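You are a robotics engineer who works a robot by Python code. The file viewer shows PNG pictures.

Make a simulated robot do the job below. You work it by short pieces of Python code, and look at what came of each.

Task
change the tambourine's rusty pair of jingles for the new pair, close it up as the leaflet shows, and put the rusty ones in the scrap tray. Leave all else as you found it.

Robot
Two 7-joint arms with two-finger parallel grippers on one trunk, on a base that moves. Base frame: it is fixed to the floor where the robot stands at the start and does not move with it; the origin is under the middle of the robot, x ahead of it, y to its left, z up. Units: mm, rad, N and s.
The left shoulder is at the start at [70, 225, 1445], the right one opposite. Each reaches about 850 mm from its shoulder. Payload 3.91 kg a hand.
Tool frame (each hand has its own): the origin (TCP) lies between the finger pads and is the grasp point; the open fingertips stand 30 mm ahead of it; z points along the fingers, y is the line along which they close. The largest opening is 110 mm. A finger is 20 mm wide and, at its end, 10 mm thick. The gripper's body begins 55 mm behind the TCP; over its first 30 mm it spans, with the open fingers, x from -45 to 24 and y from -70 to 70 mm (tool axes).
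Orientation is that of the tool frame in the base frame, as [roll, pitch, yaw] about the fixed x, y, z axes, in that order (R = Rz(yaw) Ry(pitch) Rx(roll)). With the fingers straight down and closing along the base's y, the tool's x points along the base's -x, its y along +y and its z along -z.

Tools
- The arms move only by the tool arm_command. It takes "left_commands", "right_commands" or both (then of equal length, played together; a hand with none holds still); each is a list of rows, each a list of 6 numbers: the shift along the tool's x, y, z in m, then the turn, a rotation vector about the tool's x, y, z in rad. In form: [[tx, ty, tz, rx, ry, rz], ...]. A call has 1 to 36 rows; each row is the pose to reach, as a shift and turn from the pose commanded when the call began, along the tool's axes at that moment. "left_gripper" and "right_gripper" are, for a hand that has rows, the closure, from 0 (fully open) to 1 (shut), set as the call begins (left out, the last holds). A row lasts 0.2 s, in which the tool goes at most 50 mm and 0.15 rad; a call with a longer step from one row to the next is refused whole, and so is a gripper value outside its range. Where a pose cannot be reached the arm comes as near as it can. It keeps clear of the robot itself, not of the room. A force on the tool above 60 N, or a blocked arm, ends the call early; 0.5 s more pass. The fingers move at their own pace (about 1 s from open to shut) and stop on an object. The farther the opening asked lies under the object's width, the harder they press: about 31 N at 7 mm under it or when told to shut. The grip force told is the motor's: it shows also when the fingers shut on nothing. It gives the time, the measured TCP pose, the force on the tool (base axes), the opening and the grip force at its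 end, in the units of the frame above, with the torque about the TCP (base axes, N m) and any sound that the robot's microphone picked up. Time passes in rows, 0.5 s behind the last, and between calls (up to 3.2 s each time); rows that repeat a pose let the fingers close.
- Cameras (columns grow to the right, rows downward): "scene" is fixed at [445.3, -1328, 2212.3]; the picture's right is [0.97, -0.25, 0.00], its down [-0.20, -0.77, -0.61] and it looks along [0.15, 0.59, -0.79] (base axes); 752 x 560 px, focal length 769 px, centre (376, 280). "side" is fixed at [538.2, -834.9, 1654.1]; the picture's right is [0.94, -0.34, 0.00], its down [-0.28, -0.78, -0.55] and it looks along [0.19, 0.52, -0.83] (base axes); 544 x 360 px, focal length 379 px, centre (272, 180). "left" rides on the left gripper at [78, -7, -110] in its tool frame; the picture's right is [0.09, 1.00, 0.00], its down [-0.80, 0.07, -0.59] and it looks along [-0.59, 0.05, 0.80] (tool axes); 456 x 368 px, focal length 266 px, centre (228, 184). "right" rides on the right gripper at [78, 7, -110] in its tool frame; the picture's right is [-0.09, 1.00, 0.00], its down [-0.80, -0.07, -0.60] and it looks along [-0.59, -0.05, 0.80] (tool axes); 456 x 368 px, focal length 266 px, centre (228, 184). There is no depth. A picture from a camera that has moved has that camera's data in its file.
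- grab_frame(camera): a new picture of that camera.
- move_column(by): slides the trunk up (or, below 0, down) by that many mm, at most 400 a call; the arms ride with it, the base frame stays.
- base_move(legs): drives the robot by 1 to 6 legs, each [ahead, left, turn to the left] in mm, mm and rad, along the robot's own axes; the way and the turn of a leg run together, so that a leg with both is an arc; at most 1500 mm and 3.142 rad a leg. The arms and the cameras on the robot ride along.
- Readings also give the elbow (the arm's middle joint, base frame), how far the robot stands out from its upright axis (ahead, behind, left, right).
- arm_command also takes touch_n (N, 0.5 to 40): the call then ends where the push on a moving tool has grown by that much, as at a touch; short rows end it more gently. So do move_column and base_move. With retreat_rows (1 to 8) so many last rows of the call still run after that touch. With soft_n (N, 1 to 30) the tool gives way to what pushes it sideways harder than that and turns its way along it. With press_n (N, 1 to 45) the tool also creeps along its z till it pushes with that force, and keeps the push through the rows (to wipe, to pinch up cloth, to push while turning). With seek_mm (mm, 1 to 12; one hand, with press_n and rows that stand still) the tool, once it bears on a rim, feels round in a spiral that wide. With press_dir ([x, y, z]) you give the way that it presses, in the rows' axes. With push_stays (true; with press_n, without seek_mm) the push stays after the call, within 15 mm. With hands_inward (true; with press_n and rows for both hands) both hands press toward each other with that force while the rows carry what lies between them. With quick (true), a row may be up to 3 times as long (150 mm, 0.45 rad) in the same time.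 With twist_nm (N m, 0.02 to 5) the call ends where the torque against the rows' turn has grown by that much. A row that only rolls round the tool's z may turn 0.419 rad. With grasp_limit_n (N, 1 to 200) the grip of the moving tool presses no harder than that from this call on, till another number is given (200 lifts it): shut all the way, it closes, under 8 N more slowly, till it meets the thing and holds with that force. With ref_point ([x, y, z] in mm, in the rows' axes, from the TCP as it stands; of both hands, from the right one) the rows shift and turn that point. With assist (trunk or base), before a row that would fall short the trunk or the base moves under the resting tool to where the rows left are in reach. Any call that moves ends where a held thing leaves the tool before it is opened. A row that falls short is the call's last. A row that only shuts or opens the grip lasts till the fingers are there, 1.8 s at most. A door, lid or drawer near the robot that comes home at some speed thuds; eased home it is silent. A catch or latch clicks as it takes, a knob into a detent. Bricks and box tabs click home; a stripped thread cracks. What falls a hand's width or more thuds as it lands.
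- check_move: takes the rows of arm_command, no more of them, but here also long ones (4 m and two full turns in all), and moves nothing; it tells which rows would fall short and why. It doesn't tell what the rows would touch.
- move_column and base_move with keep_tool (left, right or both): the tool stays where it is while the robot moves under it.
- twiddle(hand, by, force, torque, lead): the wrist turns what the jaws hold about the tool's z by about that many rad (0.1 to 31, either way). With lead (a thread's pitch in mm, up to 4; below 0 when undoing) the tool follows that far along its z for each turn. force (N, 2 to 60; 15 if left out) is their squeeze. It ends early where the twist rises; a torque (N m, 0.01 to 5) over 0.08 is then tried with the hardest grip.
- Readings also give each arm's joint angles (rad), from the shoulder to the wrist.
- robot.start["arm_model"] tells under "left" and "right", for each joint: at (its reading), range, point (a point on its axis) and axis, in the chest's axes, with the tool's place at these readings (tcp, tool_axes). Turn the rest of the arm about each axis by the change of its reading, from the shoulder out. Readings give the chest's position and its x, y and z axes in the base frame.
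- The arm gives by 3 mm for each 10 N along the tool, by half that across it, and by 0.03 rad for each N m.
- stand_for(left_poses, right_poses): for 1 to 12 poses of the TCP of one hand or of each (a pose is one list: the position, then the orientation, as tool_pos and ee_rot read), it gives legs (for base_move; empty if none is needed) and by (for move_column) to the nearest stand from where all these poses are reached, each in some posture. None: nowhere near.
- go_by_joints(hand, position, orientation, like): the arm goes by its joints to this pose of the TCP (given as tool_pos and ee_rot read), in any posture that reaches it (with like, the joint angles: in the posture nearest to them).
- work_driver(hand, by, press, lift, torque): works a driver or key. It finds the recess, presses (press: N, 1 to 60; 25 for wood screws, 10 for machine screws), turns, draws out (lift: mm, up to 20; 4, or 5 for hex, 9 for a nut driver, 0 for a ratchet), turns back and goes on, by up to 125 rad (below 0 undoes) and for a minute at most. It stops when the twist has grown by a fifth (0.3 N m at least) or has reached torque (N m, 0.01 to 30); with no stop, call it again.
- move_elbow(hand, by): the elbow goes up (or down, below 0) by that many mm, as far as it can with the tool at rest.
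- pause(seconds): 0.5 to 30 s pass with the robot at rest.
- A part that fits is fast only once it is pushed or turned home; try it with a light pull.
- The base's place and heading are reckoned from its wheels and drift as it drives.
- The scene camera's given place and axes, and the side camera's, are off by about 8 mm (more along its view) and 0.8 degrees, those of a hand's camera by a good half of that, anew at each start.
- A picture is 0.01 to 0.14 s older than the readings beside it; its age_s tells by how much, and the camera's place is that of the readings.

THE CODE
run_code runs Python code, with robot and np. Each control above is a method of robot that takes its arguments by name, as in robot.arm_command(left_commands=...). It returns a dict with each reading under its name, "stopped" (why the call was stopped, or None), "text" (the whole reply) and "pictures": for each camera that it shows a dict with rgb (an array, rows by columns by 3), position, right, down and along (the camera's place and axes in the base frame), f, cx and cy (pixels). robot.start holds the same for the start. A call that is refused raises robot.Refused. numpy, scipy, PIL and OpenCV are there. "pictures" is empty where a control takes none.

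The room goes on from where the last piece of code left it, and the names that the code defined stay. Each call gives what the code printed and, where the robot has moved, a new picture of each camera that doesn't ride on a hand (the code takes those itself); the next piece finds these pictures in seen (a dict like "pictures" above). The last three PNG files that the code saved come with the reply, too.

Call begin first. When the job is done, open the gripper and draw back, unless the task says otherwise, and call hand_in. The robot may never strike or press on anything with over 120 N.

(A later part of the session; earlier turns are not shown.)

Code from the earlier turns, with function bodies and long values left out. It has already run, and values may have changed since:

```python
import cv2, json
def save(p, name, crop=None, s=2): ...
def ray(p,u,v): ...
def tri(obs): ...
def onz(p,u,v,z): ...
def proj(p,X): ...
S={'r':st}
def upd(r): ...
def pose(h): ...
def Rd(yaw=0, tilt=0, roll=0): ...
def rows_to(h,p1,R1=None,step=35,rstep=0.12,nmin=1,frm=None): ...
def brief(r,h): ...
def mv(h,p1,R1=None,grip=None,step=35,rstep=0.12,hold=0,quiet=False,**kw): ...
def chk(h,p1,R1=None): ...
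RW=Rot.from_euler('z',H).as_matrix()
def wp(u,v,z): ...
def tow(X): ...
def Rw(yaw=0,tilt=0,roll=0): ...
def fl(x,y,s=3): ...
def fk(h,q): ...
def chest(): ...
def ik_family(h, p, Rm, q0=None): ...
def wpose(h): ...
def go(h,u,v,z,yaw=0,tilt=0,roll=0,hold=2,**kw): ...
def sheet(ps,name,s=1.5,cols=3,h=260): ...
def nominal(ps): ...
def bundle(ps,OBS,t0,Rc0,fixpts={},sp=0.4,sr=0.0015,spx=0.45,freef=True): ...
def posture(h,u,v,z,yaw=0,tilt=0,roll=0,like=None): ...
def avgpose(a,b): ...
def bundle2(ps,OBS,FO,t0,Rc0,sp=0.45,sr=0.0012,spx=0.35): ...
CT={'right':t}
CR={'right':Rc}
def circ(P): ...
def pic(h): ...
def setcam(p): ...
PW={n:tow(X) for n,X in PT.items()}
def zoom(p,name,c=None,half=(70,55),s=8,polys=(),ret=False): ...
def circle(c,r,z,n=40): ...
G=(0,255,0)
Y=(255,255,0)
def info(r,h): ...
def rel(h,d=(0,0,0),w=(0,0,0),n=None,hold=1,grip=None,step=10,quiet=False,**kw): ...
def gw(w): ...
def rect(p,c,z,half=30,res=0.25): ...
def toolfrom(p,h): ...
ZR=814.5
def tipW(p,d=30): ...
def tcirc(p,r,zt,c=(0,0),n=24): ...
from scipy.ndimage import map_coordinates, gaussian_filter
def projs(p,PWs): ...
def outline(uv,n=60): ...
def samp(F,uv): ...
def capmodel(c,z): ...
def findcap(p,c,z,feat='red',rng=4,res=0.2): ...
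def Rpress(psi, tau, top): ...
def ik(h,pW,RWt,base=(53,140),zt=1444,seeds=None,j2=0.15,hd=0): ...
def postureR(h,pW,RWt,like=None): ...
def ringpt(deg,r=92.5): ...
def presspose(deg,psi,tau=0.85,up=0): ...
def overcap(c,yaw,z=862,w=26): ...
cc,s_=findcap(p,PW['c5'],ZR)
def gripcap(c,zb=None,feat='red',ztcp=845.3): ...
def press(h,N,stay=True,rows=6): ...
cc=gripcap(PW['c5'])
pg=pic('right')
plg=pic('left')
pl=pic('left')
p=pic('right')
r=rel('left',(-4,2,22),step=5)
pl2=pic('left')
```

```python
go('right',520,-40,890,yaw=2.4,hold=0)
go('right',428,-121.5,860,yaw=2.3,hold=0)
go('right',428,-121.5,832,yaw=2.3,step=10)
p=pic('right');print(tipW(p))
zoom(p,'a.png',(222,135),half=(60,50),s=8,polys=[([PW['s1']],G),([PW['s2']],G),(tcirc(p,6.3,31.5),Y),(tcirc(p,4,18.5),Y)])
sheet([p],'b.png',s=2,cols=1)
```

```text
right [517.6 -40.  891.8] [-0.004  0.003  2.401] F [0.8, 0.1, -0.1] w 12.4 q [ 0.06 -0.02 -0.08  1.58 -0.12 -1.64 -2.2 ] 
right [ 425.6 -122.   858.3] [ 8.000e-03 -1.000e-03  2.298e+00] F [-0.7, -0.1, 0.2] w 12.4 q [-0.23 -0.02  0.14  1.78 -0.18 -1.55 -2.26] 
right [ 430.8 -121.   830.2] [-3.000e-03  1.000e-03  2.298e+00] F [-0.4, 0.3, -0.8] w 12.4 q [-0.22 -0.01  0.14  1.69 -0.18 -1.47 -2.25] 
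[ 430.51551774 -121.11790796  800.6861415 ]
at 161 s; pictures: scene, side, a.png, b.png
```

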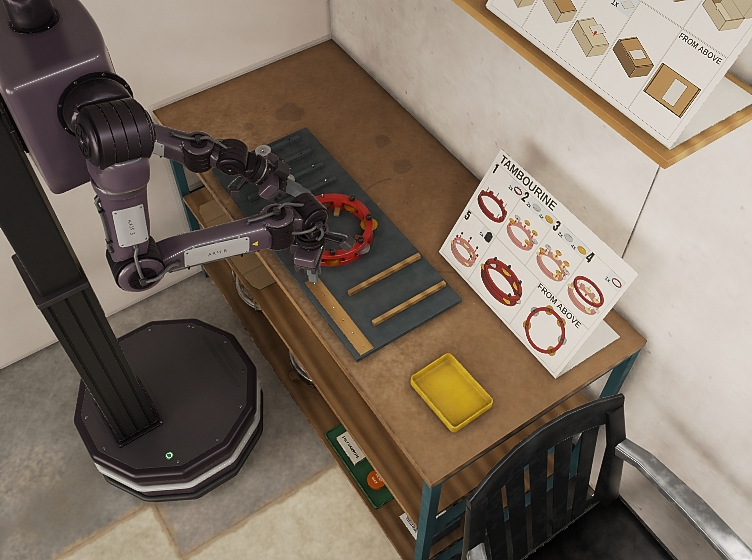

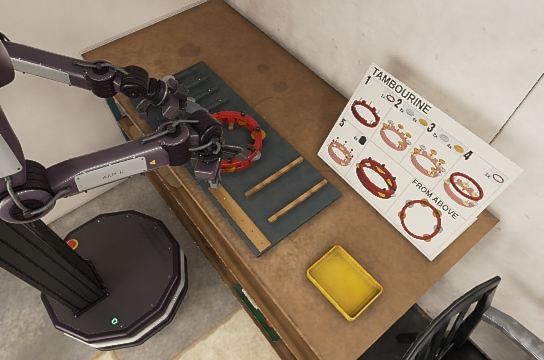

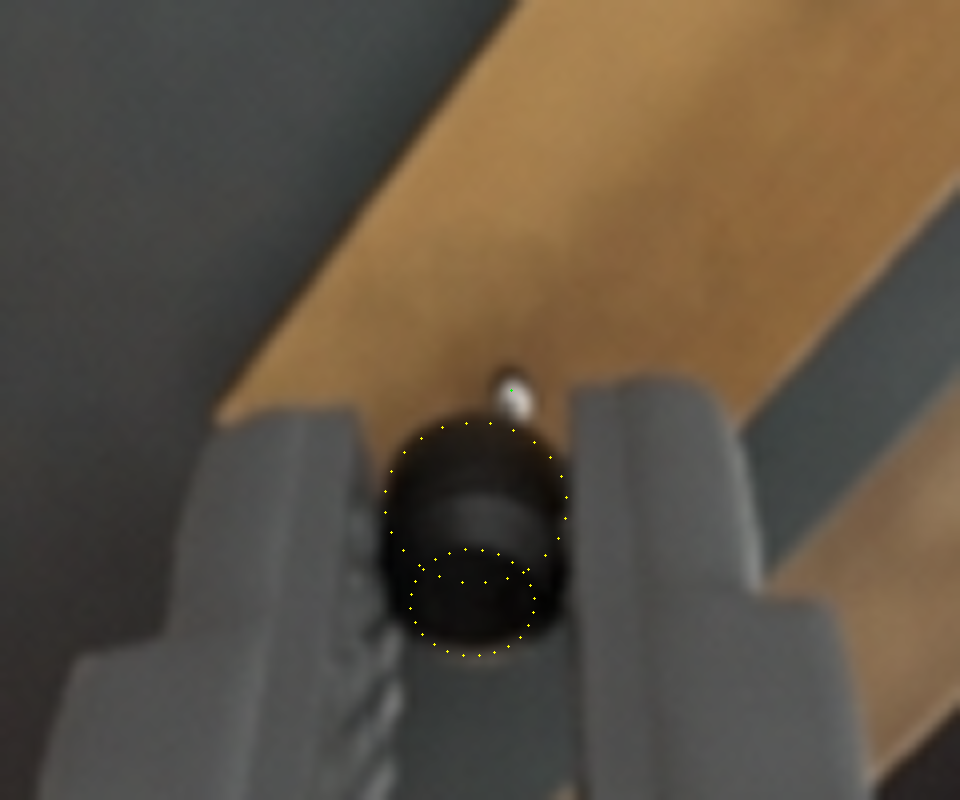

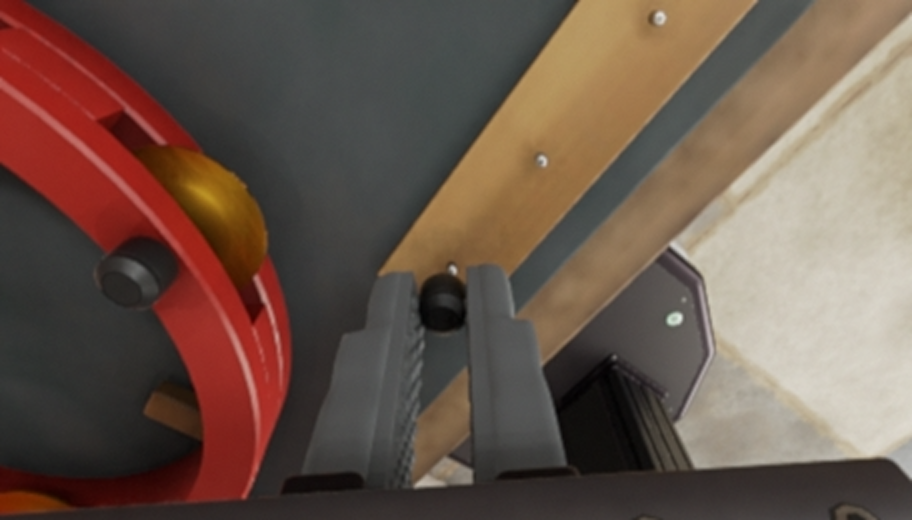

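```python
def findpin(p,P,rad=7,ch=2):
    uv=projs(p,[P])[0];F=gaussian_filter(p['rgb'].min(2).astype(float),0.7)
    yy,xx=np.mgrid[:F.shape[0],:F.shape[1]]+0.5
    m=(xx-uv[0])**2+(yy-uv[1])**2<rad**2
    if not m.any():return None,0,uv
    k=np.argmax(np.where(m,F,-1));x0,y0=xx.flat[k],yy.flat[k];pk=F.flat[k]
    m2=(xx-x0)**2+(yy-y0)**2<4.5**2;bg=np.median(F[(xx-x0)**2+(yy-y0)**2<8**2])
    w=np.clip(F-(bg+0.35*(pk-bg)),0,None)*m2
    c=np.array([(w*xx).sum(),(w*yy).sum()])/w.sum()
    return tow(onz(p,*c,P[2])),pk-bg,c
def heldcap(p,zt,feat='bright'):
    c=tipW(p,zt);cc,s_=findcap(p,c,c[2],feat,rng=3,res=0.15)
    return p['tool'][1].T@(wp(*cc,c[2])-p['tool'][0]),s_
def toolpt(p,X):return tow(p['tool'][0]+p['tool'][1]@np.array(X,float))
hc,s_=heldcap(p,31.5);print(hc,s_)
for n in('s1','s2','s3'):print(n,findpin(p,PW[n])[0]-PW[n])
for it in range(3):
    X,s_,_=findpin(p,PW['s1']);d=(X-toolpt(p,hc))[:2];print(d.round(2),s_)
    if np.abs(d).max()<0.5:break
    rel('right',(*d,0),n=2,hold=2,quiet=True);p=pic('right')
z0=tow(p['tool'][0])[2]
r=rel('right',(0,0,805-z0),n=20,hold=0,touch_n=3)
p=pic('right');zoom(p,'a.png',(222,135),half=(60,50),s=8)
```

```text
[ 0.85940277  0.16255877 31.50123662] 34.394188945117094
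s1 [-0.91016726  0.2535947   0.        ]
s2 [-1.01993631  0.42879458  0.        ]
s3 [-0.58861725  0.21051505  0.        ]
[-3.91  0.57] 102.85748817522463
[-0.69 -0.79] 106.73753225211722
[-1.46  0.71] 107.46353818441578
r [ 424.5 -118.   812. ] [-3.000e-03  1.000e-03  2.298e+00] Fw [ 0.4 -0.7  0.7] M [-0.03  0.01  0.02] w 12.4 g 30.9 ["stopped in row 17 (right hand): the force on the tool changed by as much as was asked; the commanded pose now lies on the row's line, as far along as the tool got"]
at 168 s; pictures: scene, side, a.png
```

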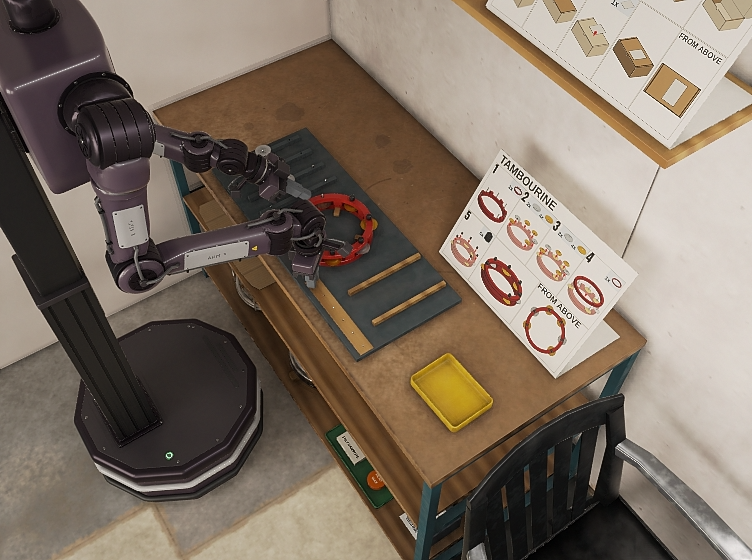

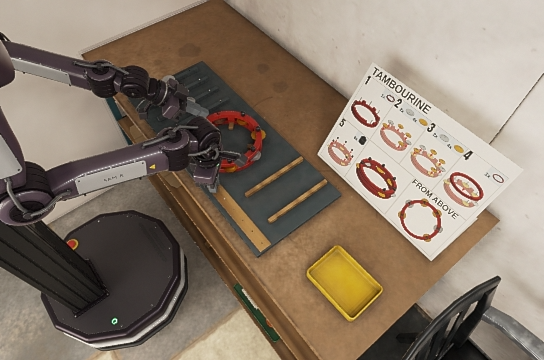

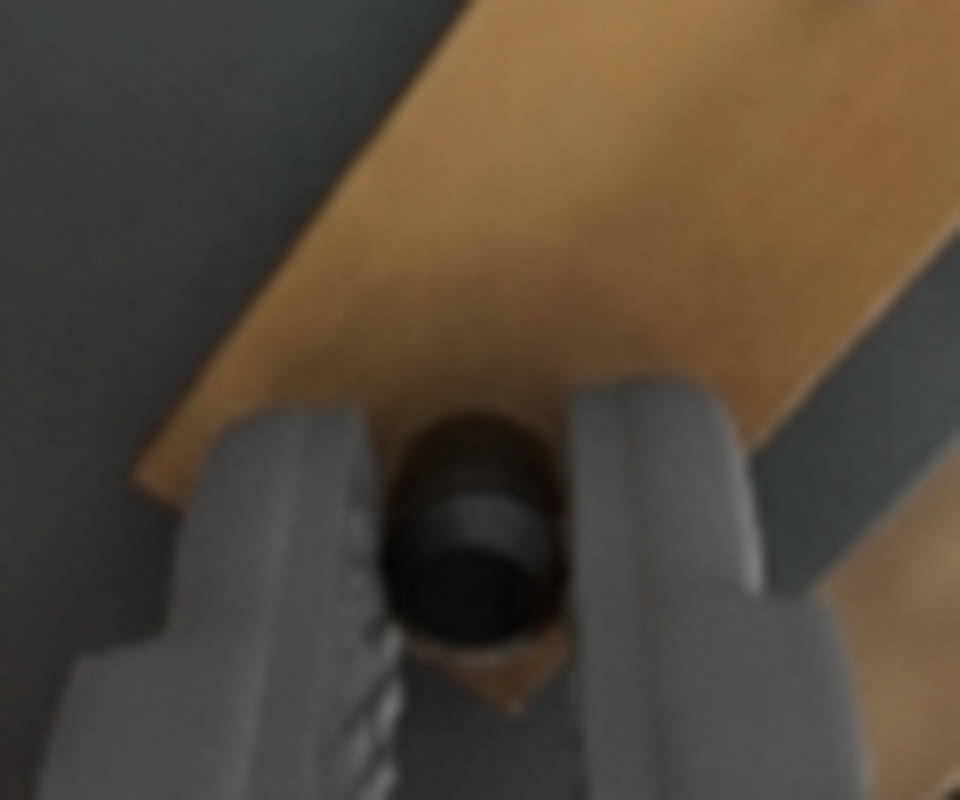

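```python
def stripoff(p,names):
    ds=[]
    for n in names:
        uv=projs(p,[PW[n]])[0]
        if 6<uv[0]<450 and 5<uv[1]<225:
            X,s_,_=findpin(p,PW[n])
            if s_>40:ds.append(X-PW[n])
    return np.mean(ds,0),len(ds)
off,n=stripoff(p,['s2','s3']);print(off,n,'miss',(PW['s1']+off-toolpt(p,hc)).round(1))
r=upd(robot.arm_command(right_commands=[[0]*6]*3,press_n=6,seek_mm=4));info(r,'right')
p=pic('right');off,n=stripoff(p,['s2','s3']);print(off,n,'miss',(PW['s1']+off-toolpt(p,hc)).round(1))
zoom(p,'a.png',(222,135),half=(60,50),s=6)
```

```text
[-1.65983708  0.91127162  0.        ] 1 miss [ 1.3 -1.5 -1.8]
r [ 429.  -120.9  807.8] [ 0.012 -0.008  2.295] Fw [-2.5 -0.3  5. ] M [-0.03  0.07  0.03] w 12.4 g 30.8 ['the right tool went since the first touch: [4.2, 0.1, -3.9]', 'stopped in row 3 (right hand): it sank and bears again, or is held from two sides; the commanded pose is now the measured one']
[-1.65922934 -0.35190043  0.        ] 1 miss [-2.1 -0.5  2.5]
at 177 s; pictures: scene, side, a.png
```

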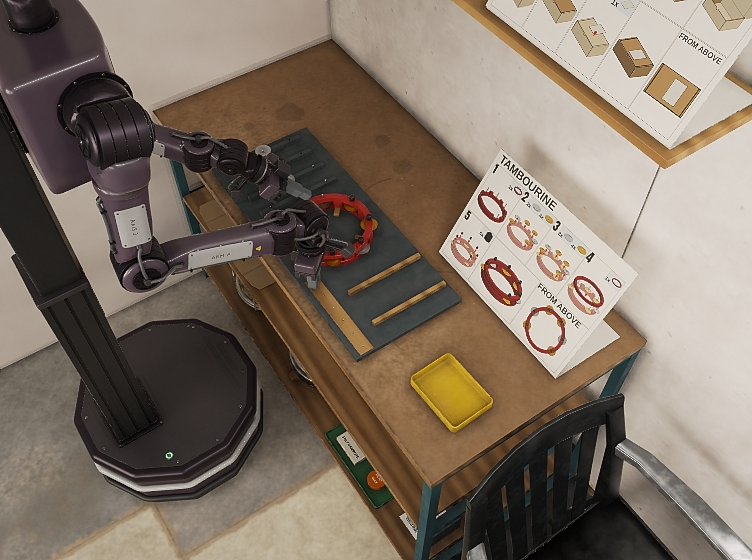

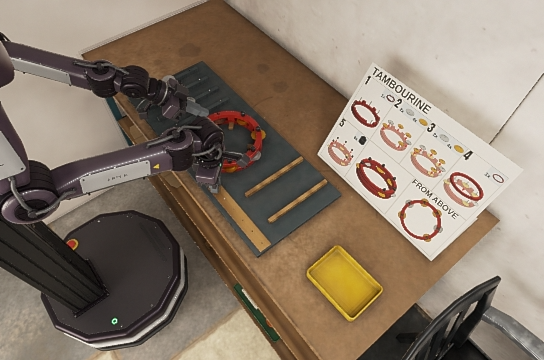

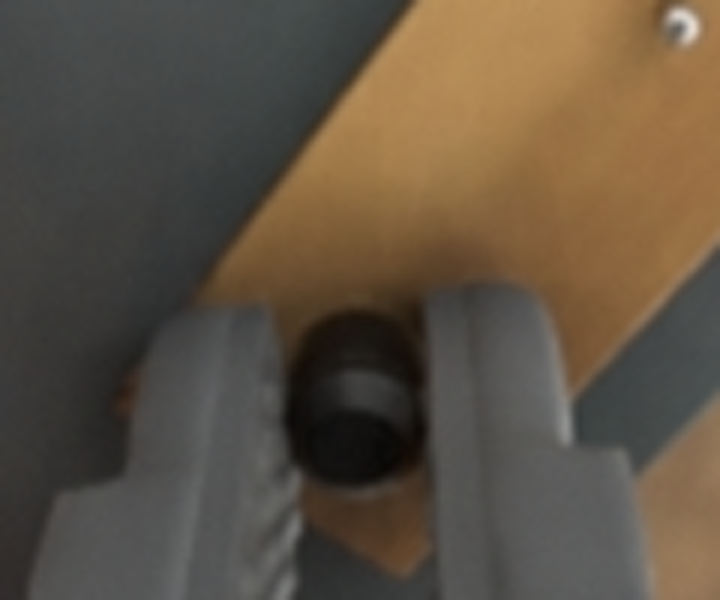

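```python
r=rel('right',(-1.2,0,0.3),n=2)
r=rel('right',grip=gw(26),hold=1)
r=rel('right',(0,0,30),step=6)
p=pic('right');cc,s_=findcap(p,PW['s1'],776.5,'bright');print(cc,s_,stripoff(p,['s2','s3']))
zoom(p,'a.png',(222,115),half=(80,70),s=5,polys=[(capmodel(cc,776.5),Y)])
PARK={'c5':('s1',cc)}
for nm,deg,psi in [('c6',147,185),('c6',147,170),('c6',95,100),('c4',47,135),('c3',-1,130)]:
    tcp,Rm=presspose(deg,psi)
    q=ik('left',tcp,Rm,(53,140),1374,seeds=[[0.2,0.2,-0.8,1.3,0,-0.6,0.3]]);print(nm,deg,psi,tcp.round(),None if q is None else (q.round(2),fk('left',q)[2][3].round()))
    chk('left',wp(*tcp),RW@Rm)
```

```text
r [ 428.8 -120.8  807.8] [ 0.006 -0.004  2.296] Fw [ 0.7 -0.2  2.3] M [ 0.03 -0.03  0.  ] w 12.4 g 31.5 
r [ 427.8 -120.   806.9] [ 0.006 -0.007  2.295] Fw [-0.1 -0.3  0.4] M [ 0.02  0.02 -0.02] w 26.3 g 0.0 
r [ 428.  -119.3  838. ] [ 0.007 -0.005  2.295] Fw [ 0.4  0.5 -0.6] M [ 0.02  0.02 -0.02] w 26.3 g 0.1 
[ 427.96703363 -120.3486572 ] 0.2976918447119665 (array([-2.32434264,  0.37649598,  0.        ]), 1)
c6 147 185 [451.  33. 841.] (array([ 0.25, -0.15, -1.52,  1.  ,  1.08, -0.87,  0.64]), array([ 141.,  161., -284.]))
every row is in reach
c6 147 170 [451.  37. 841.] (array([ 0.17,  0.02, -1.38,  1.24,  0.86, -0.71,  0.49]), array([ 122.,  213., -295.]))
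every row is in reach
c6 95 100 [534.  92. 841.] (array([ 0.71,  0.35, -1.35,  1.08, -0.55,  0.12,  0.5 ]), array([ 257.,  311., -216.]))
every row is in reach
c4 47 135 [596.  63. 841.] (array([ 0.44,  0.14, -0.98,  1.05, -0.21, -0.33,  0.48]), array([ 204.,  252., -266.]))
every row is in reach
c3 -1 130 [627.  -5. 841.] (array([ 0.82, -0.07, -1.6 ,  0.64, -0.15, -0.09,  1.05]), array([ 284.,  184., -202.]))
every row is in reach
at 180 s; pictures: scene, side, a.png
```

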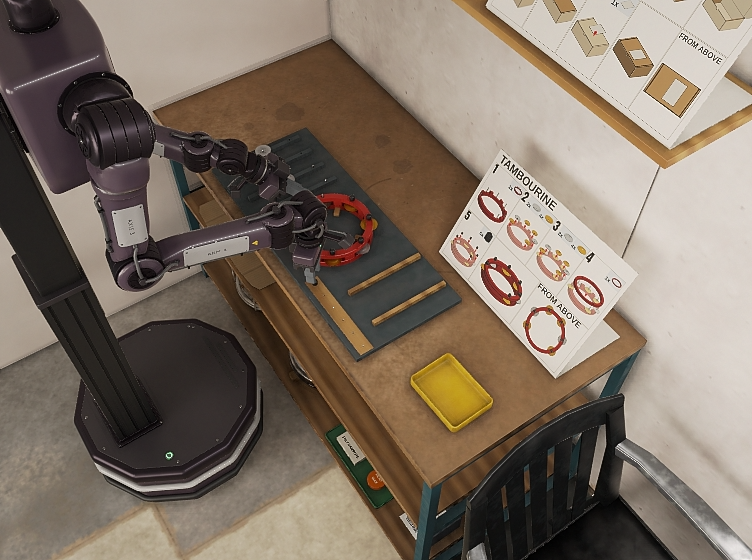

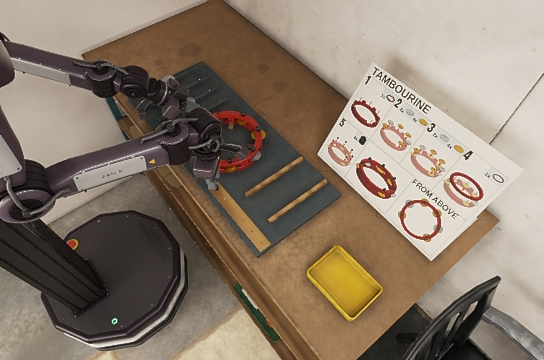

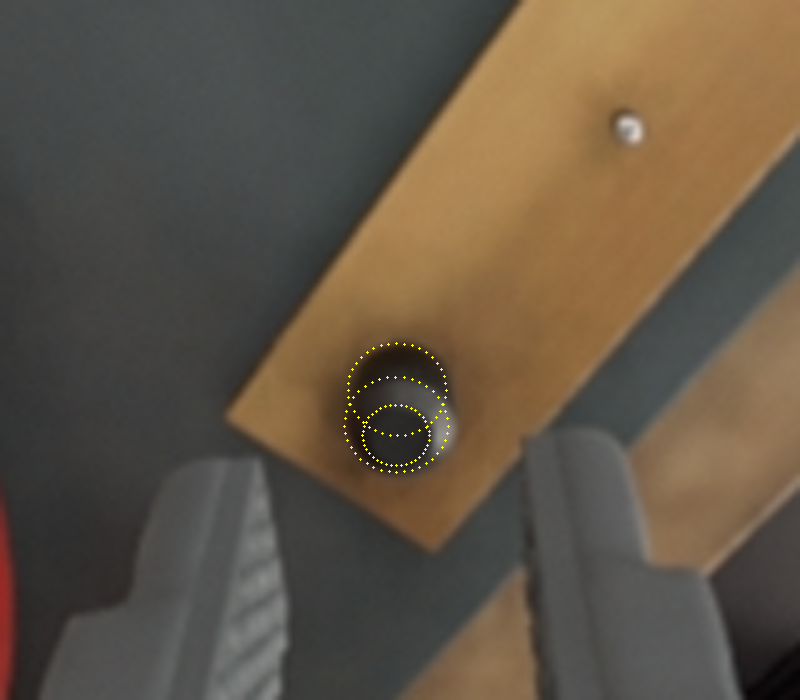

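```python
def holdring(deg,psi,tau=0.85):
    z=wpose('left')[0][2];tcp,Rm=presspose(deg,psi,tau,up=35)
    if z<tcp[2]-5:rel('left',(0,0,tcp[2]-z),quiet=True,hold=0)
    r=mv('left',wp(*tcp),RW@Rm,step=25,hold=1,quiet=True)
    assert np.linalg.norm(wpose('left')[0]-tcp)<6,(wpose('left'),tcp,r['text'])
    tcp,Rm=presspose(deg,psi,tau,up=10)
    r=mv('left',wp(*tcp),RW@Rm,step=8,hold=1,quiet=True,touch_n=6)
    assert not r['stopped']
    r=rel('left',np.r_[(tcp-wpose('left')[0])[:2],-15],n=12,hold=0,touch_n=3,quiet=True)
    dz=wpose('left')[0][2]-(tcp[2]-10);print('touch dz',round(dz,1));assert abs(dz)<3 and r['stopped']
def pullcap(n,yaw,N=20):
    c=PW[n]
    overcap(c,yaw);cc=gripcap(c)
    assert 11<S['r']['right_width']<13.5
    zt=wpose('right')[0][2]-ZR
    press('left',N)
    r=rel('right',(0,0,8),n=14,hold=0,touch_n=14)
    assert 'pop' in r['text'] and not r['stopped']
    rel('right',(0,0,22),step=5,quiet=True)
    rel('left',(0,0,22),step=5,quiet=True)
    return zt
go('right',440,-120,900,yaw=2.3,hold=1)
holdring(47,135)
go('right',600,-30,900,yaw=2.35,hold=1)
zt=pullcap('c4',2.35)
p=pic('right');pl=pic('left');sheet([p,pl],'a.png',s=2,cols=2)
```

```text
right [ 439.4 -121.4  899.1] [0.006 0.    2.303] F [0.0, -0.3, 0.1] w 26.3 q [-0.19 -0.06  0.18  1.86 -0.26 -1.67 -2.24] 
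l [595.   64.  840.9] [-0.002 -0.852 -0.78 ] Fw [-0.3 -0.1  0.1] M [-0.01 -0.01 -0.01] w 0.0 g 23.1 ["stopped in row 10 (left hand): the force on the tool changed by as much as was asked; the commanded pose now lies on the row's line, as far along as the tool got"]
touch dz -0.5
right [596.4 -29.2 899. ] [1.000e-03 2.000e-03 2.352e+00] F [0.4, -0.4, -0.1] w 26.3 q [ 0.34 -0.03 -0.08  1.27 -0.21 -1.61 -2.06] 
right [629.5  20.4 888.3] [1.000e-03 2.000e-03 2.352e+00] F [-0.4, 0.2, -0.1] w 26.3 q [ 0.49 -0.08 -0.18  1.01 -0.17 -1.51 -1.99] 
right [630.5  19.4 860.9] [ 2.000e-03 -7.000e-03  2.347e+00] F [-0.9, 0.7, -0.2] w 26.3 q [ 0.52 -0.08 -0.18  0.9  -0.17 -1.42 -1.99] 
cap [626.5  20.3] 32 d [ -4.5   0.6 -15.8]
cap [627.9  21.3] 22 d [-2.   0.4 -0.5]
r [627.5  19.4 844.7] [-0.003 -0.005  2.347] Fw [ 1.7 -0.9  0.6] M [-0.   -0.06  0.02] w 12.3 g 31.0 
l [597.6  62.9 841. ] [-0.001 -0.88  -0.783] Fw [-0.6 -0.3 20.2] M [-0.24 -0.24 -0.01] w 0.0 g 23.3 
r [626.6  20.9 854.6] [ 1.000e-03 -6.000e-03  2.348e+00] Fw [-0.   1.2 -0.1] M [-0.04  0.   -0.01] w 12.3 g 30.8 ['heard: pop']
at 205 s; pictures: scene, side, a.png
```

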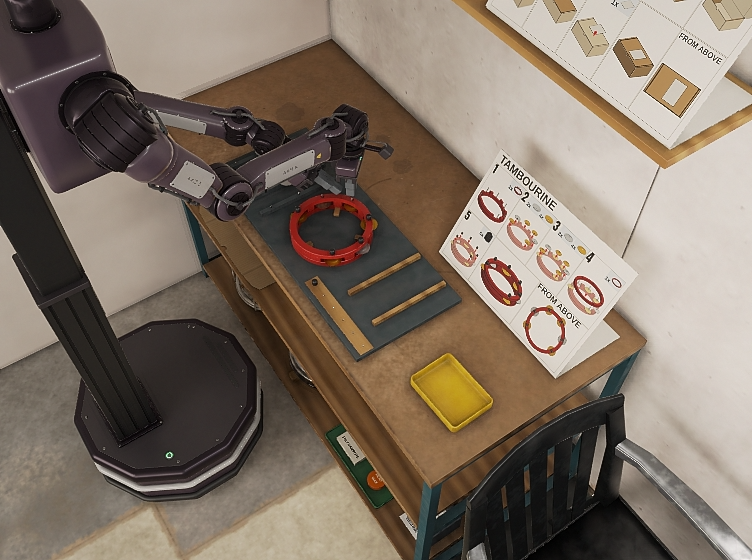

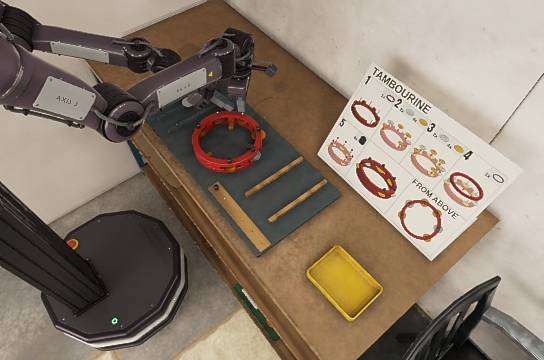

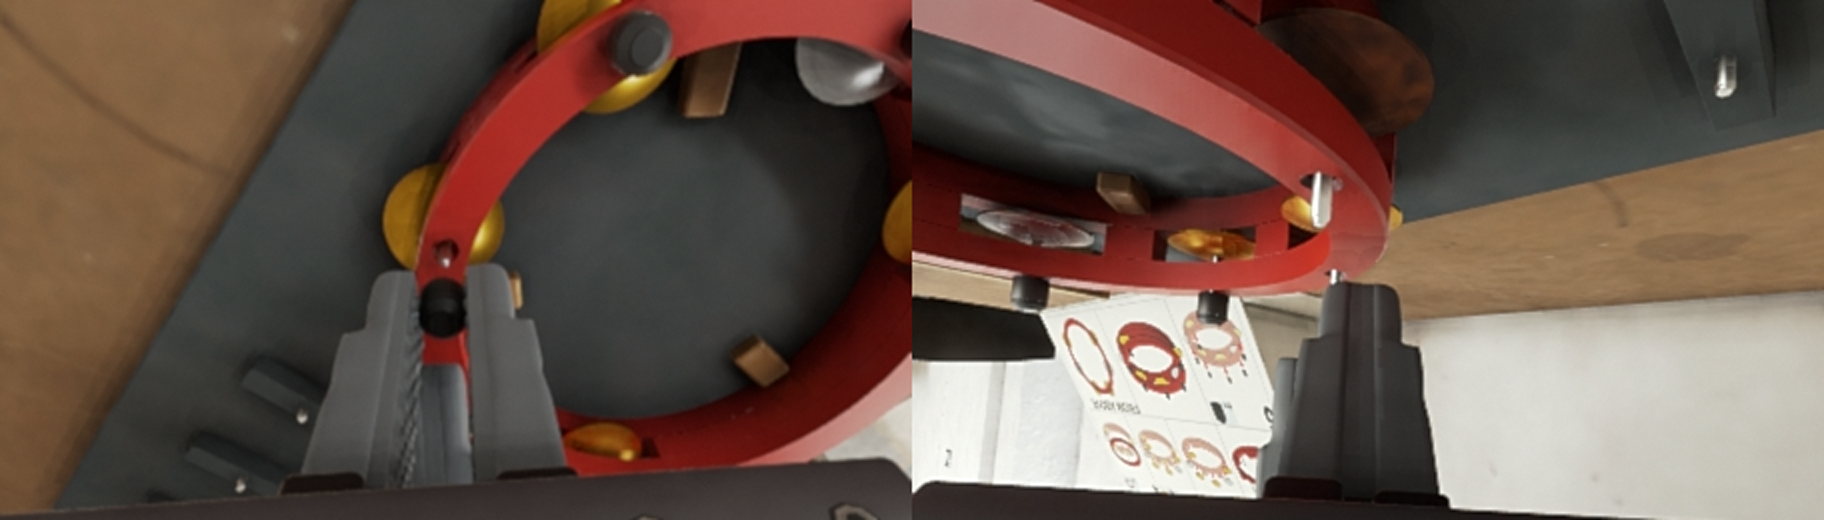

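```python
ZS=776.3
def park(n,s,zt,yaw=2.3):
    P=PW[s];u,v,z=wpose('right')[0]
    go('right',(u+P[0])/2,(v+P[1])/2,895,yaw=yaw,hold=0)
    go('right',P[0],P[1],865,yaw=yaw,hold=1)
    go('right',P[0],P[1],ZS+zt+27,yaw=yaw,step=12)
    p=pic('right');hc,s_=heldcap(p,zt,'red');print('held',hc.round(1),round(s_))
    assert abs(hc[1])<1.2 and abs(hc[0])<2.9
    X,s_,_=findpin(p,P);print('pin',(X-P).round(1),round(s_));assert s_>40
    # reference patch of the strip for tracking once the peg is hidden
    refp=p;Xref=X.copy()
    d=(X-toolpt(p,hc))[:2];rel('right',(*d,-19),step=5,hold=2,quiet=True)
    for it in range(2):
        p=pic('right');sh=track(refp,p,Xref);d=(Xref+sh-toolpt(p,hc));print('  miss',d.round(1),'shift',sh.round(1))
        if np.abs(d[:2]).max()<0.7:break
        rel('right',(*(d[:2]*0.9),0),n=1,hold=2,quiet=True)
    z0=wpose('right')[0][2]
    r=rel('right',(0,0,ZS+zt-2.5-z0),n=10,hold=0,touch_n=3,quiet=True)
    dz=wpose('right')[0][2]-(ZS+zt);print('dz',round(dz,1))
    if dz>1.8:
        r=upd(robot.arm_command(right_commands=[[0]*6]*3,press_n=6,seek_mm=4));info(r,'right')
        dz=wpose('right')[0][2]-(ZS+zt);print('dz',round(dz,1))
        assert dz<1.8
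        F=RW.T@np.array(r['right_ft_force']);rel('right',(F[0]*0.3,F[1]*0.3,0.5),n=1,quiet=True)
    p=pic('right');sh=track(refp,p,Xref);d=(Xref+sh-toolpt(p,hc));print('  final miss',d.round(1));assert np.linalg.norm(d[:2])<3.5
    rel('right',grip=gw(26),hold=1,quiet=True)
    rel('right',(0,0,32),step=6,quiet=True)
    p=pic('right');cc,s_=findcap(p,P,ZS);print('parked',(cc-P[:2]).round(1),round(s_));PARK[n]=(s,cc)
    return p
def fingermask(p,w):
    # True where the picture is free of the own fingers, held cap and gripper body
    m=np.ones(p['rgb'].shape[:2],np.uint8)*255;h=p['h']
    pts=np.array([[x,y*(w/2+(12 if z>20 else 24)),z] for x in(-12,12) for y in(-1,1) for z in(34,10,-55)])
    q=(pts-CT[h])@CR[h];uv=q[:,:2]/q[:,2:]*p['f']+[228,184]
    cv2.fillConvexPoly(m,cv2.convexHull(uv.astype(np.int32)),0);m[228:]=0
    return m
def track(pa,pb,X,z=None,half=60,res=0.4,w=13,pre=None):
    # planar shift (W, mm) of the scene at height z from picture pa to pb
    z=ZS if z is None else z
    def prep(p):
        q=dict(p);im=p['rgb'].astype(np.float32);f=(im[...,0]-im[...,2]) if pre is None else pre(im)
        q['rgb']=np.dstack([f,fingermask(p,w).astype(np.float32),f])
        r_=rect(q,X,z,half,res);f=r_[...,0];m=cv2.erode((r_[...,1]>250).astype(np.uint8),np.ones((9,9),np.uint8))
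        f=gaussian_filter(f,1.5)-gaussian_filter(f,5);m=cv2.erode(m,np.ones((15,15),np.uint8))
        return f,m
    fa,ma=prep(pa);fb,mb=prep(pb)
    g=np.arange(-half,half,res);U,V=np.meshgrid(g+X[0],g+X[1],indexing='ij')
    if z==ZS:ma=ma*(U<456)*(U>400)
    best=[];R_=12
    sc_=np.zeros((2*R_+1,2*R_+1))
    for i in range(-R_,R_+1):
        for j in range(-R_,R_+1):
            b=np.roll(fb,(-i,-j),(0,1));m=(ma*np.roll(mb,(-i,-j),(0,1)))>0
            a_,b_=fa[m],b[m];sc_[i+R_,j+R_]=(a_*b_).sum()/np.sqrt((a_*a_).sum()*(b_*b_).sum()+1e-9)
    i,j=np.unravel_index(sc_.argmax(),sc_.shape)
    return np.array([(i-R_)*res,(j-R_)*res,0])
p=park('c4','s2',zt)
sheet([p],'a.png',s=2,cols=1)
```

```text
right [527.  -72.9 894.2] [2.000e-03 3.000e-03 2.307e+00] F [-0.2, 0.1, 0.4] w 12.3 q [ 0.09 -0.02  0.04  1.56 -0.32 -1.65 -2.03] 
right [ 426.1 -157.3  866.3] [-2.000e-03  1.000e-03  2.298e+00] F [0.3, -0.7, 0.4] w 12.3 q [-0.2  -0.07  0.33  1.78 -0.45 -1.57 -2.19] 
right [ 427.2 -164.5  832.1] [-2.000e-03  2.000e-03  2.298e+00] F [1.0, -0.6, 0.0] w 12.3 q [-0.19 -0.01  0.3   1.67 -0.44 -1.47 -2.17] 
held [-0.1  0.1 30.2] 9
pin [-1.3  0.5  0. ] 103
  miss [-0.6  0.9 -6.6] shift [0.  0.8 0. ]
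  miss [-0.1 -0.8 -6.5] shift [0. 0. 0.]
r [ 427.1 -161.7  807.2] [-2.000e-03  1.000e-03  2.298e+00] Fw [0.3 0.1 0.6] M [ 0.02 -0.02 -0.01] w 12.3 g 30.8 ["stopped in row 10 (right hand): the force on the tool changed by as much as was asked; the commanded pose now lies on the row's line, as far along as the tool got"]
dz 0.7
  final miss [-0.5  0.8  2. ]
parked [-1.  -0.4] 26
at 217 s; pictures: scene, side, a.png
```

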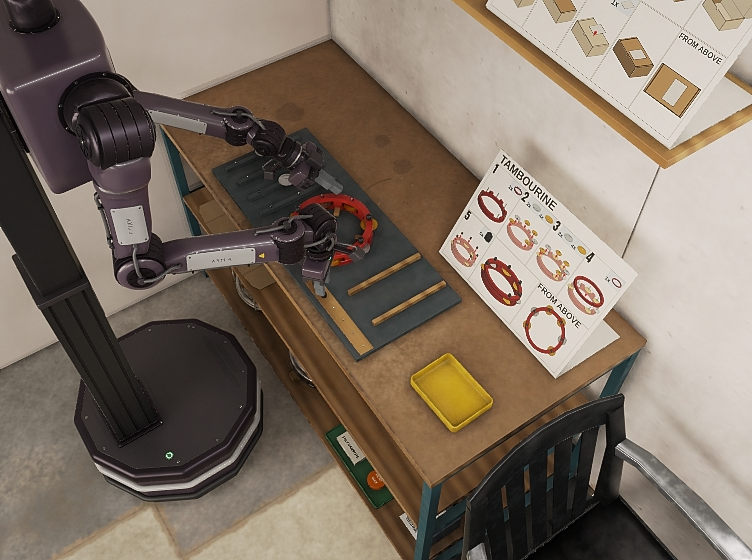

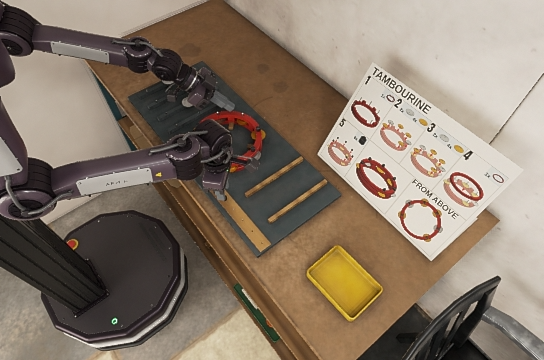

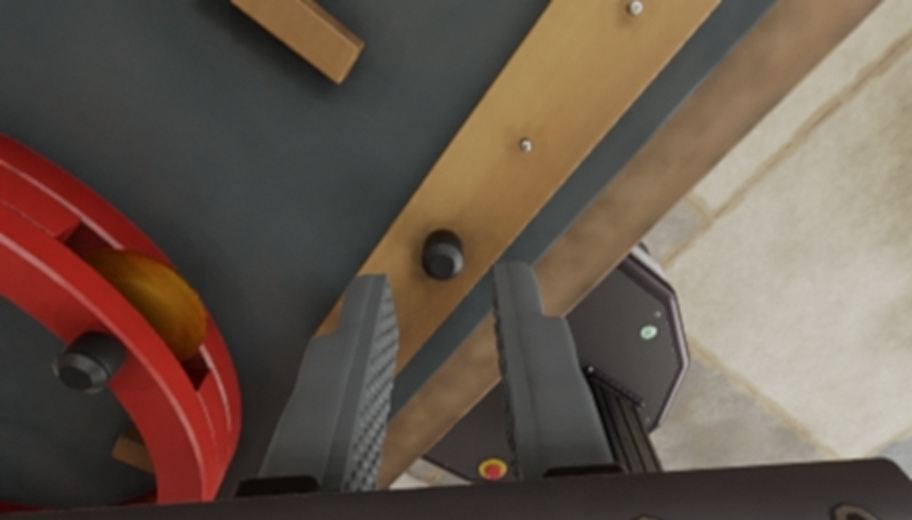

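```python
go('right',450,-170,900,yaw=2.3,hold=1)
holdring(-1,130)
go('right',600,-100,900,yaw=2.25,hold=1)
zt=pullcap('c3',2.25)
p=pic('right');pl=pic('left')
p2=park('c3','s3',zt)
sheet([p,pl,p2],'a.png',s=1.5,cols=3)
```

```text
right [ 450.9 -168.3  898.7] [-2.000e-03 -6.000e-03  2.298e+00] F [-0.7, -1.0, 0.5] w 26.6 q [-0.09 -0.1   0.4   1.78 -0.5  -1.68 -2.2 ] 
l [627.9  -6.  841.4] [ 0.006 -0.847 -0.873] Fw [ 0.6 -0.   1.6] M [-0.01 -0.03  0.02] w 0.0 g 23.3 ["stopped in row 10 (left hand): the force on the tool changed by as much as was asked; the commanded pose now lies on the row's line, as far along as the tool got"]
touch dz -0.0
right [ 597.1 -101.9  900.3] [1.000e-03 0.000e+00 2.253e+00] F [0.5, 0.3, 0.1] w 26.6 q [ 0.34  0.02  0.09  1.27 -0.38 -1.61 -1.97] 
right [632.2 -55.3 887. ] [-2.000e-03 -2.000e-03  2.243e+00] F [-0.1, -0.4, 1.4] w 26.6 q [ 0.47  0.   -0.02  1.06 -0.32 -1.52 -1.91] 
right [629.4 -52.9 861.5] [ 5.000e-03 -1.000e-03  2.254e+00] F [-0.3, 0.0, -0.2] w 26.6 q [ 0.48  0.01 -0.06  0.97 -0.3  -1.44 -1.9 ] 
cap [626.1 -54.3] 21 d [ -2.6  -1.5 -16.5]
cap [625.7 -54.9] 16 d [ 1.3 -2.   0.3]
r [626.9 -55.8 843.5] [ 3.000e-03 -1.000e-03  2.255e+00] Fw [-2.2 -0.6  0.1] M [-0.03  0.04  0.03] w 12.5 g 31.0 
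l [632.2  -8.8 840.7] [ 0.008 -0.878 -0.876] Fw [-0.4  0.4 20.1] M [-0.25 -0.21  0.  ] w 0.0 g 23.2 
r [625.6 -53.5 853.5] [1.000e-03 1.000e-03 2.257e+00] Fw [-0.1  0.  -0.1] M [0.   0.01 0.01] w 12.5 g 31.0 ['heard: pop']
right [ 527.1 -128.6  897.7] [-1.000e-03  6.000e-03  2.298e+00] F [0.3, -0.3, 0.1] w 12.5 q [ 0.11 -0.02  0.23  1.55 -0.53 -1.66 -1.99] 
right [ 426.2 -203.5  865.6] [ 0.009 -0.003  2.307] F [-0.1, 0.1, -0.6] w 12.5 q [-0.13 -0.07  0.48  1.73 -0.53 -1.58 -2.25] 
right [ 425.6 -202.1  830.4] [-2.000e-03  4.000e-03  2.298e+00] F [0.1, -0.7, 0.3] w 12.5 q [-0.15 -0.01  0.42  1.63 -0.51 -1.46 -2.21] 
held [-0.2  0.2 29. ] 8
pin [-1.3  0.3  0. ] 101
  miss [-0.5  1.4 -5.2] shift [-1.2 -0.8  0. ]
  miss [-0.8  0.4 -4.5] shift [ 0.  -1.2  0. ]
r [ 426.8 -201.8  809.6] [-0.004  0.005  2.298] Fw [ 1.  -1.4  1.1] M [-0.02 -0.02 -0.02] w 12.5 g 30.9 ["stopped in row 6 (right hand): the force on the tool changed by as much as was asked; the commanded pose now lies on the row's line, as far along as the tool got"]
dz 4.3
r [ 425.3 -201.5  807.3] [-7.000e-03 -1.000e-03  2.296e+00] Fw [ 2.8 -0.6  0.6] M [-0.   -0.06  0.01] w 12.5 g 31.2 ['the right tool went since the first touch: [-0.5, -0.2, 1.5]', 'stopped in row 3 (right hand): it sank and bears again, or is held from two sides; the commanded pose is now the measured one']
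dz 2.0
Traceback (most recent call last):
  File "code47", line 7, in <module>
    p2=park('c3','s3',zt)
  File "code46", line 24, in park
    assert dz<1.8
           ^^^^^^
AssertionError
at 261 s; pictures: scene, side
```

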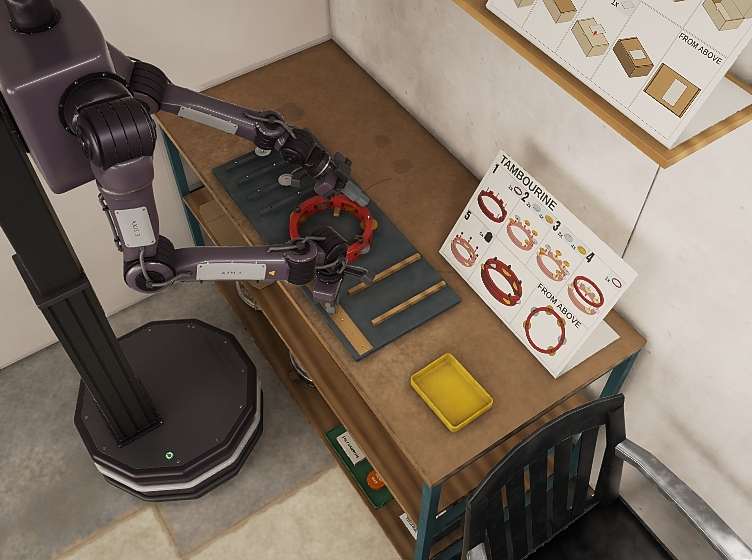

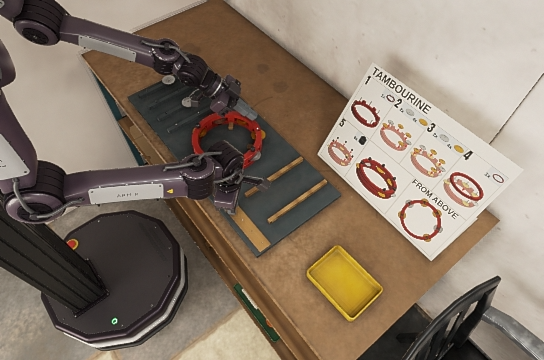

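```python
r=rel('right',(0.8,0,-3),n=5,hold=0,touch_n=4)
p=pic('right');hc,s_=heldcap(p,30.5,'red');off,n=stripoff(p,['s4','s5']);print(hc,off,n,'miss',(PW['s3']+off-toolpt(p,hc)).round(1))
zoom(p,'a.png',(222,125),half=(80,60),s=5)
```

```text
r [ 426.  -201.9  806.5] [-0.006 -0.006  2.297] Fw [ 1.3 -0.3  0. ] M [-0.01 -0.04 -0.02] w 12.5 g 31.4 ["stopped in row 5 (right hand): the force on the tool changed by as much as was asked; the commanded pose now lies on the row's line, as far along as the tool got"]
[-1.10926337 -0.78384412 30.511098  ] [-2.49284707  0.98572939  0.        ] 1 miss [-0.5 -1.7  3. ]
at 263 s; pictures: scene, side, a.png
```

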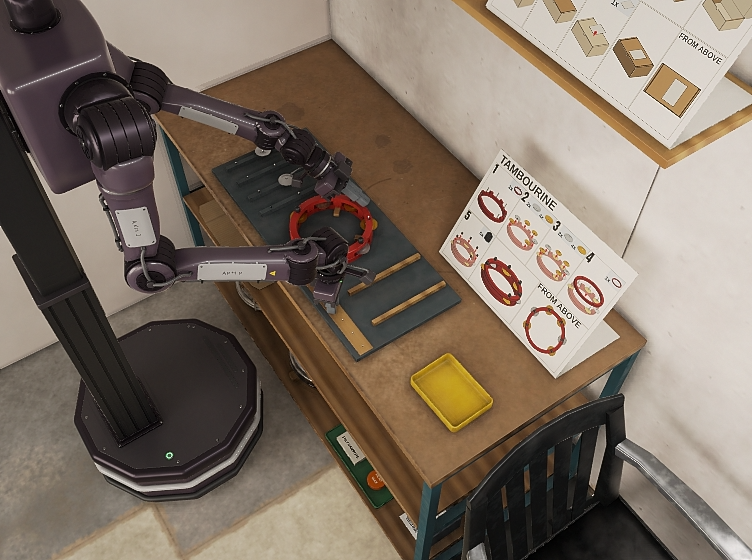

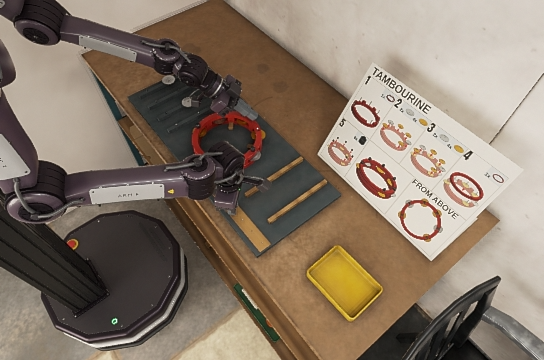

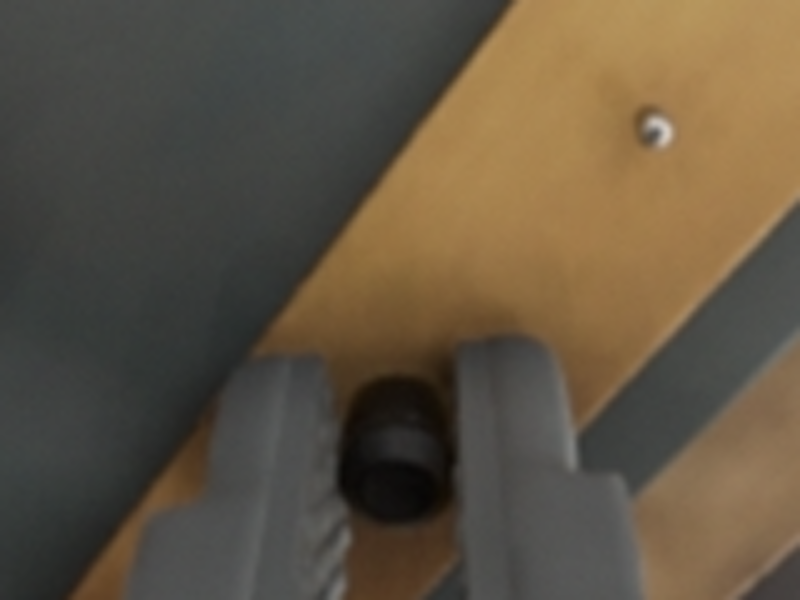

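```python
rel('right',grip=gw(26),hold=1,quiet=True)
rel('right',(0,0,32),step=6,quiet=True)
p=pic('right');cc,s_=findcap(p,PW['s3'],ZS);print('parked',(cc-PW['s3'][:2]).round(1),round(s_));PARK['c3']=('s3',cc)
p3=p
go('right',470,-200,900,yaw=2.3,hold=1)
rel('left',(0,0,20),quiet=True)
tcp,Rm=presspose(100,150,up=45);r=mv('left',wp(*tcp),RW@Rm,step=25,hold=0,quiet=True)
holdring(147,172)
print(S['r']['left_joint angles'],tow(S['r']['left_elbow']))
go('right',540,-50,900,yaw=2.6,hold=1)
chk('right',wp(*PW['c6'][:2],880),Rw(2.9))
pl=pic('left');sheet([p3,pl],'a.png',s=1.5,cols=2)
```

```text
parked [-2.6  0.8] 28
right [ 471.3 -197.8  898.9] [-2.000e-03  5.000e-03  2.304e+00] F [-0.4, 1.0, -0.4] w 26.3 q [ 0.01 -0.06  0.47  1.69 -0.6  -1.68 -2.18] 
l [452.5  37.5 840.1] [ 0.005 -0.85  -0.145] Fw [-0.9 -0.6  0.8] M [ 0.02 -0.01  0.01] w 0.0 g 23.4 ["stopped in row 12 (left hand): the force on the tool changed by as much as was asked; the commanded pose now lies on the row's line, as far along as the tool got"]
touch dz -1.3
[-0.044, -0.103, -1.073, 1.243, 0.845, -0.487, 0.173] [ 114.53251167  318.10997119 1077.        ]
right [539.4 -50.1 900.7] [ 1.000e-03 -3.000e-03  2.595e+00] F [0.0, 0.6, 0.0] w 26.3 q [ 0.16 -0.04  0.06  1.49 -0.6  -1.67 -2.05] 
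every row is in reach
at 277 s; pictures: scene, side, a.png
```

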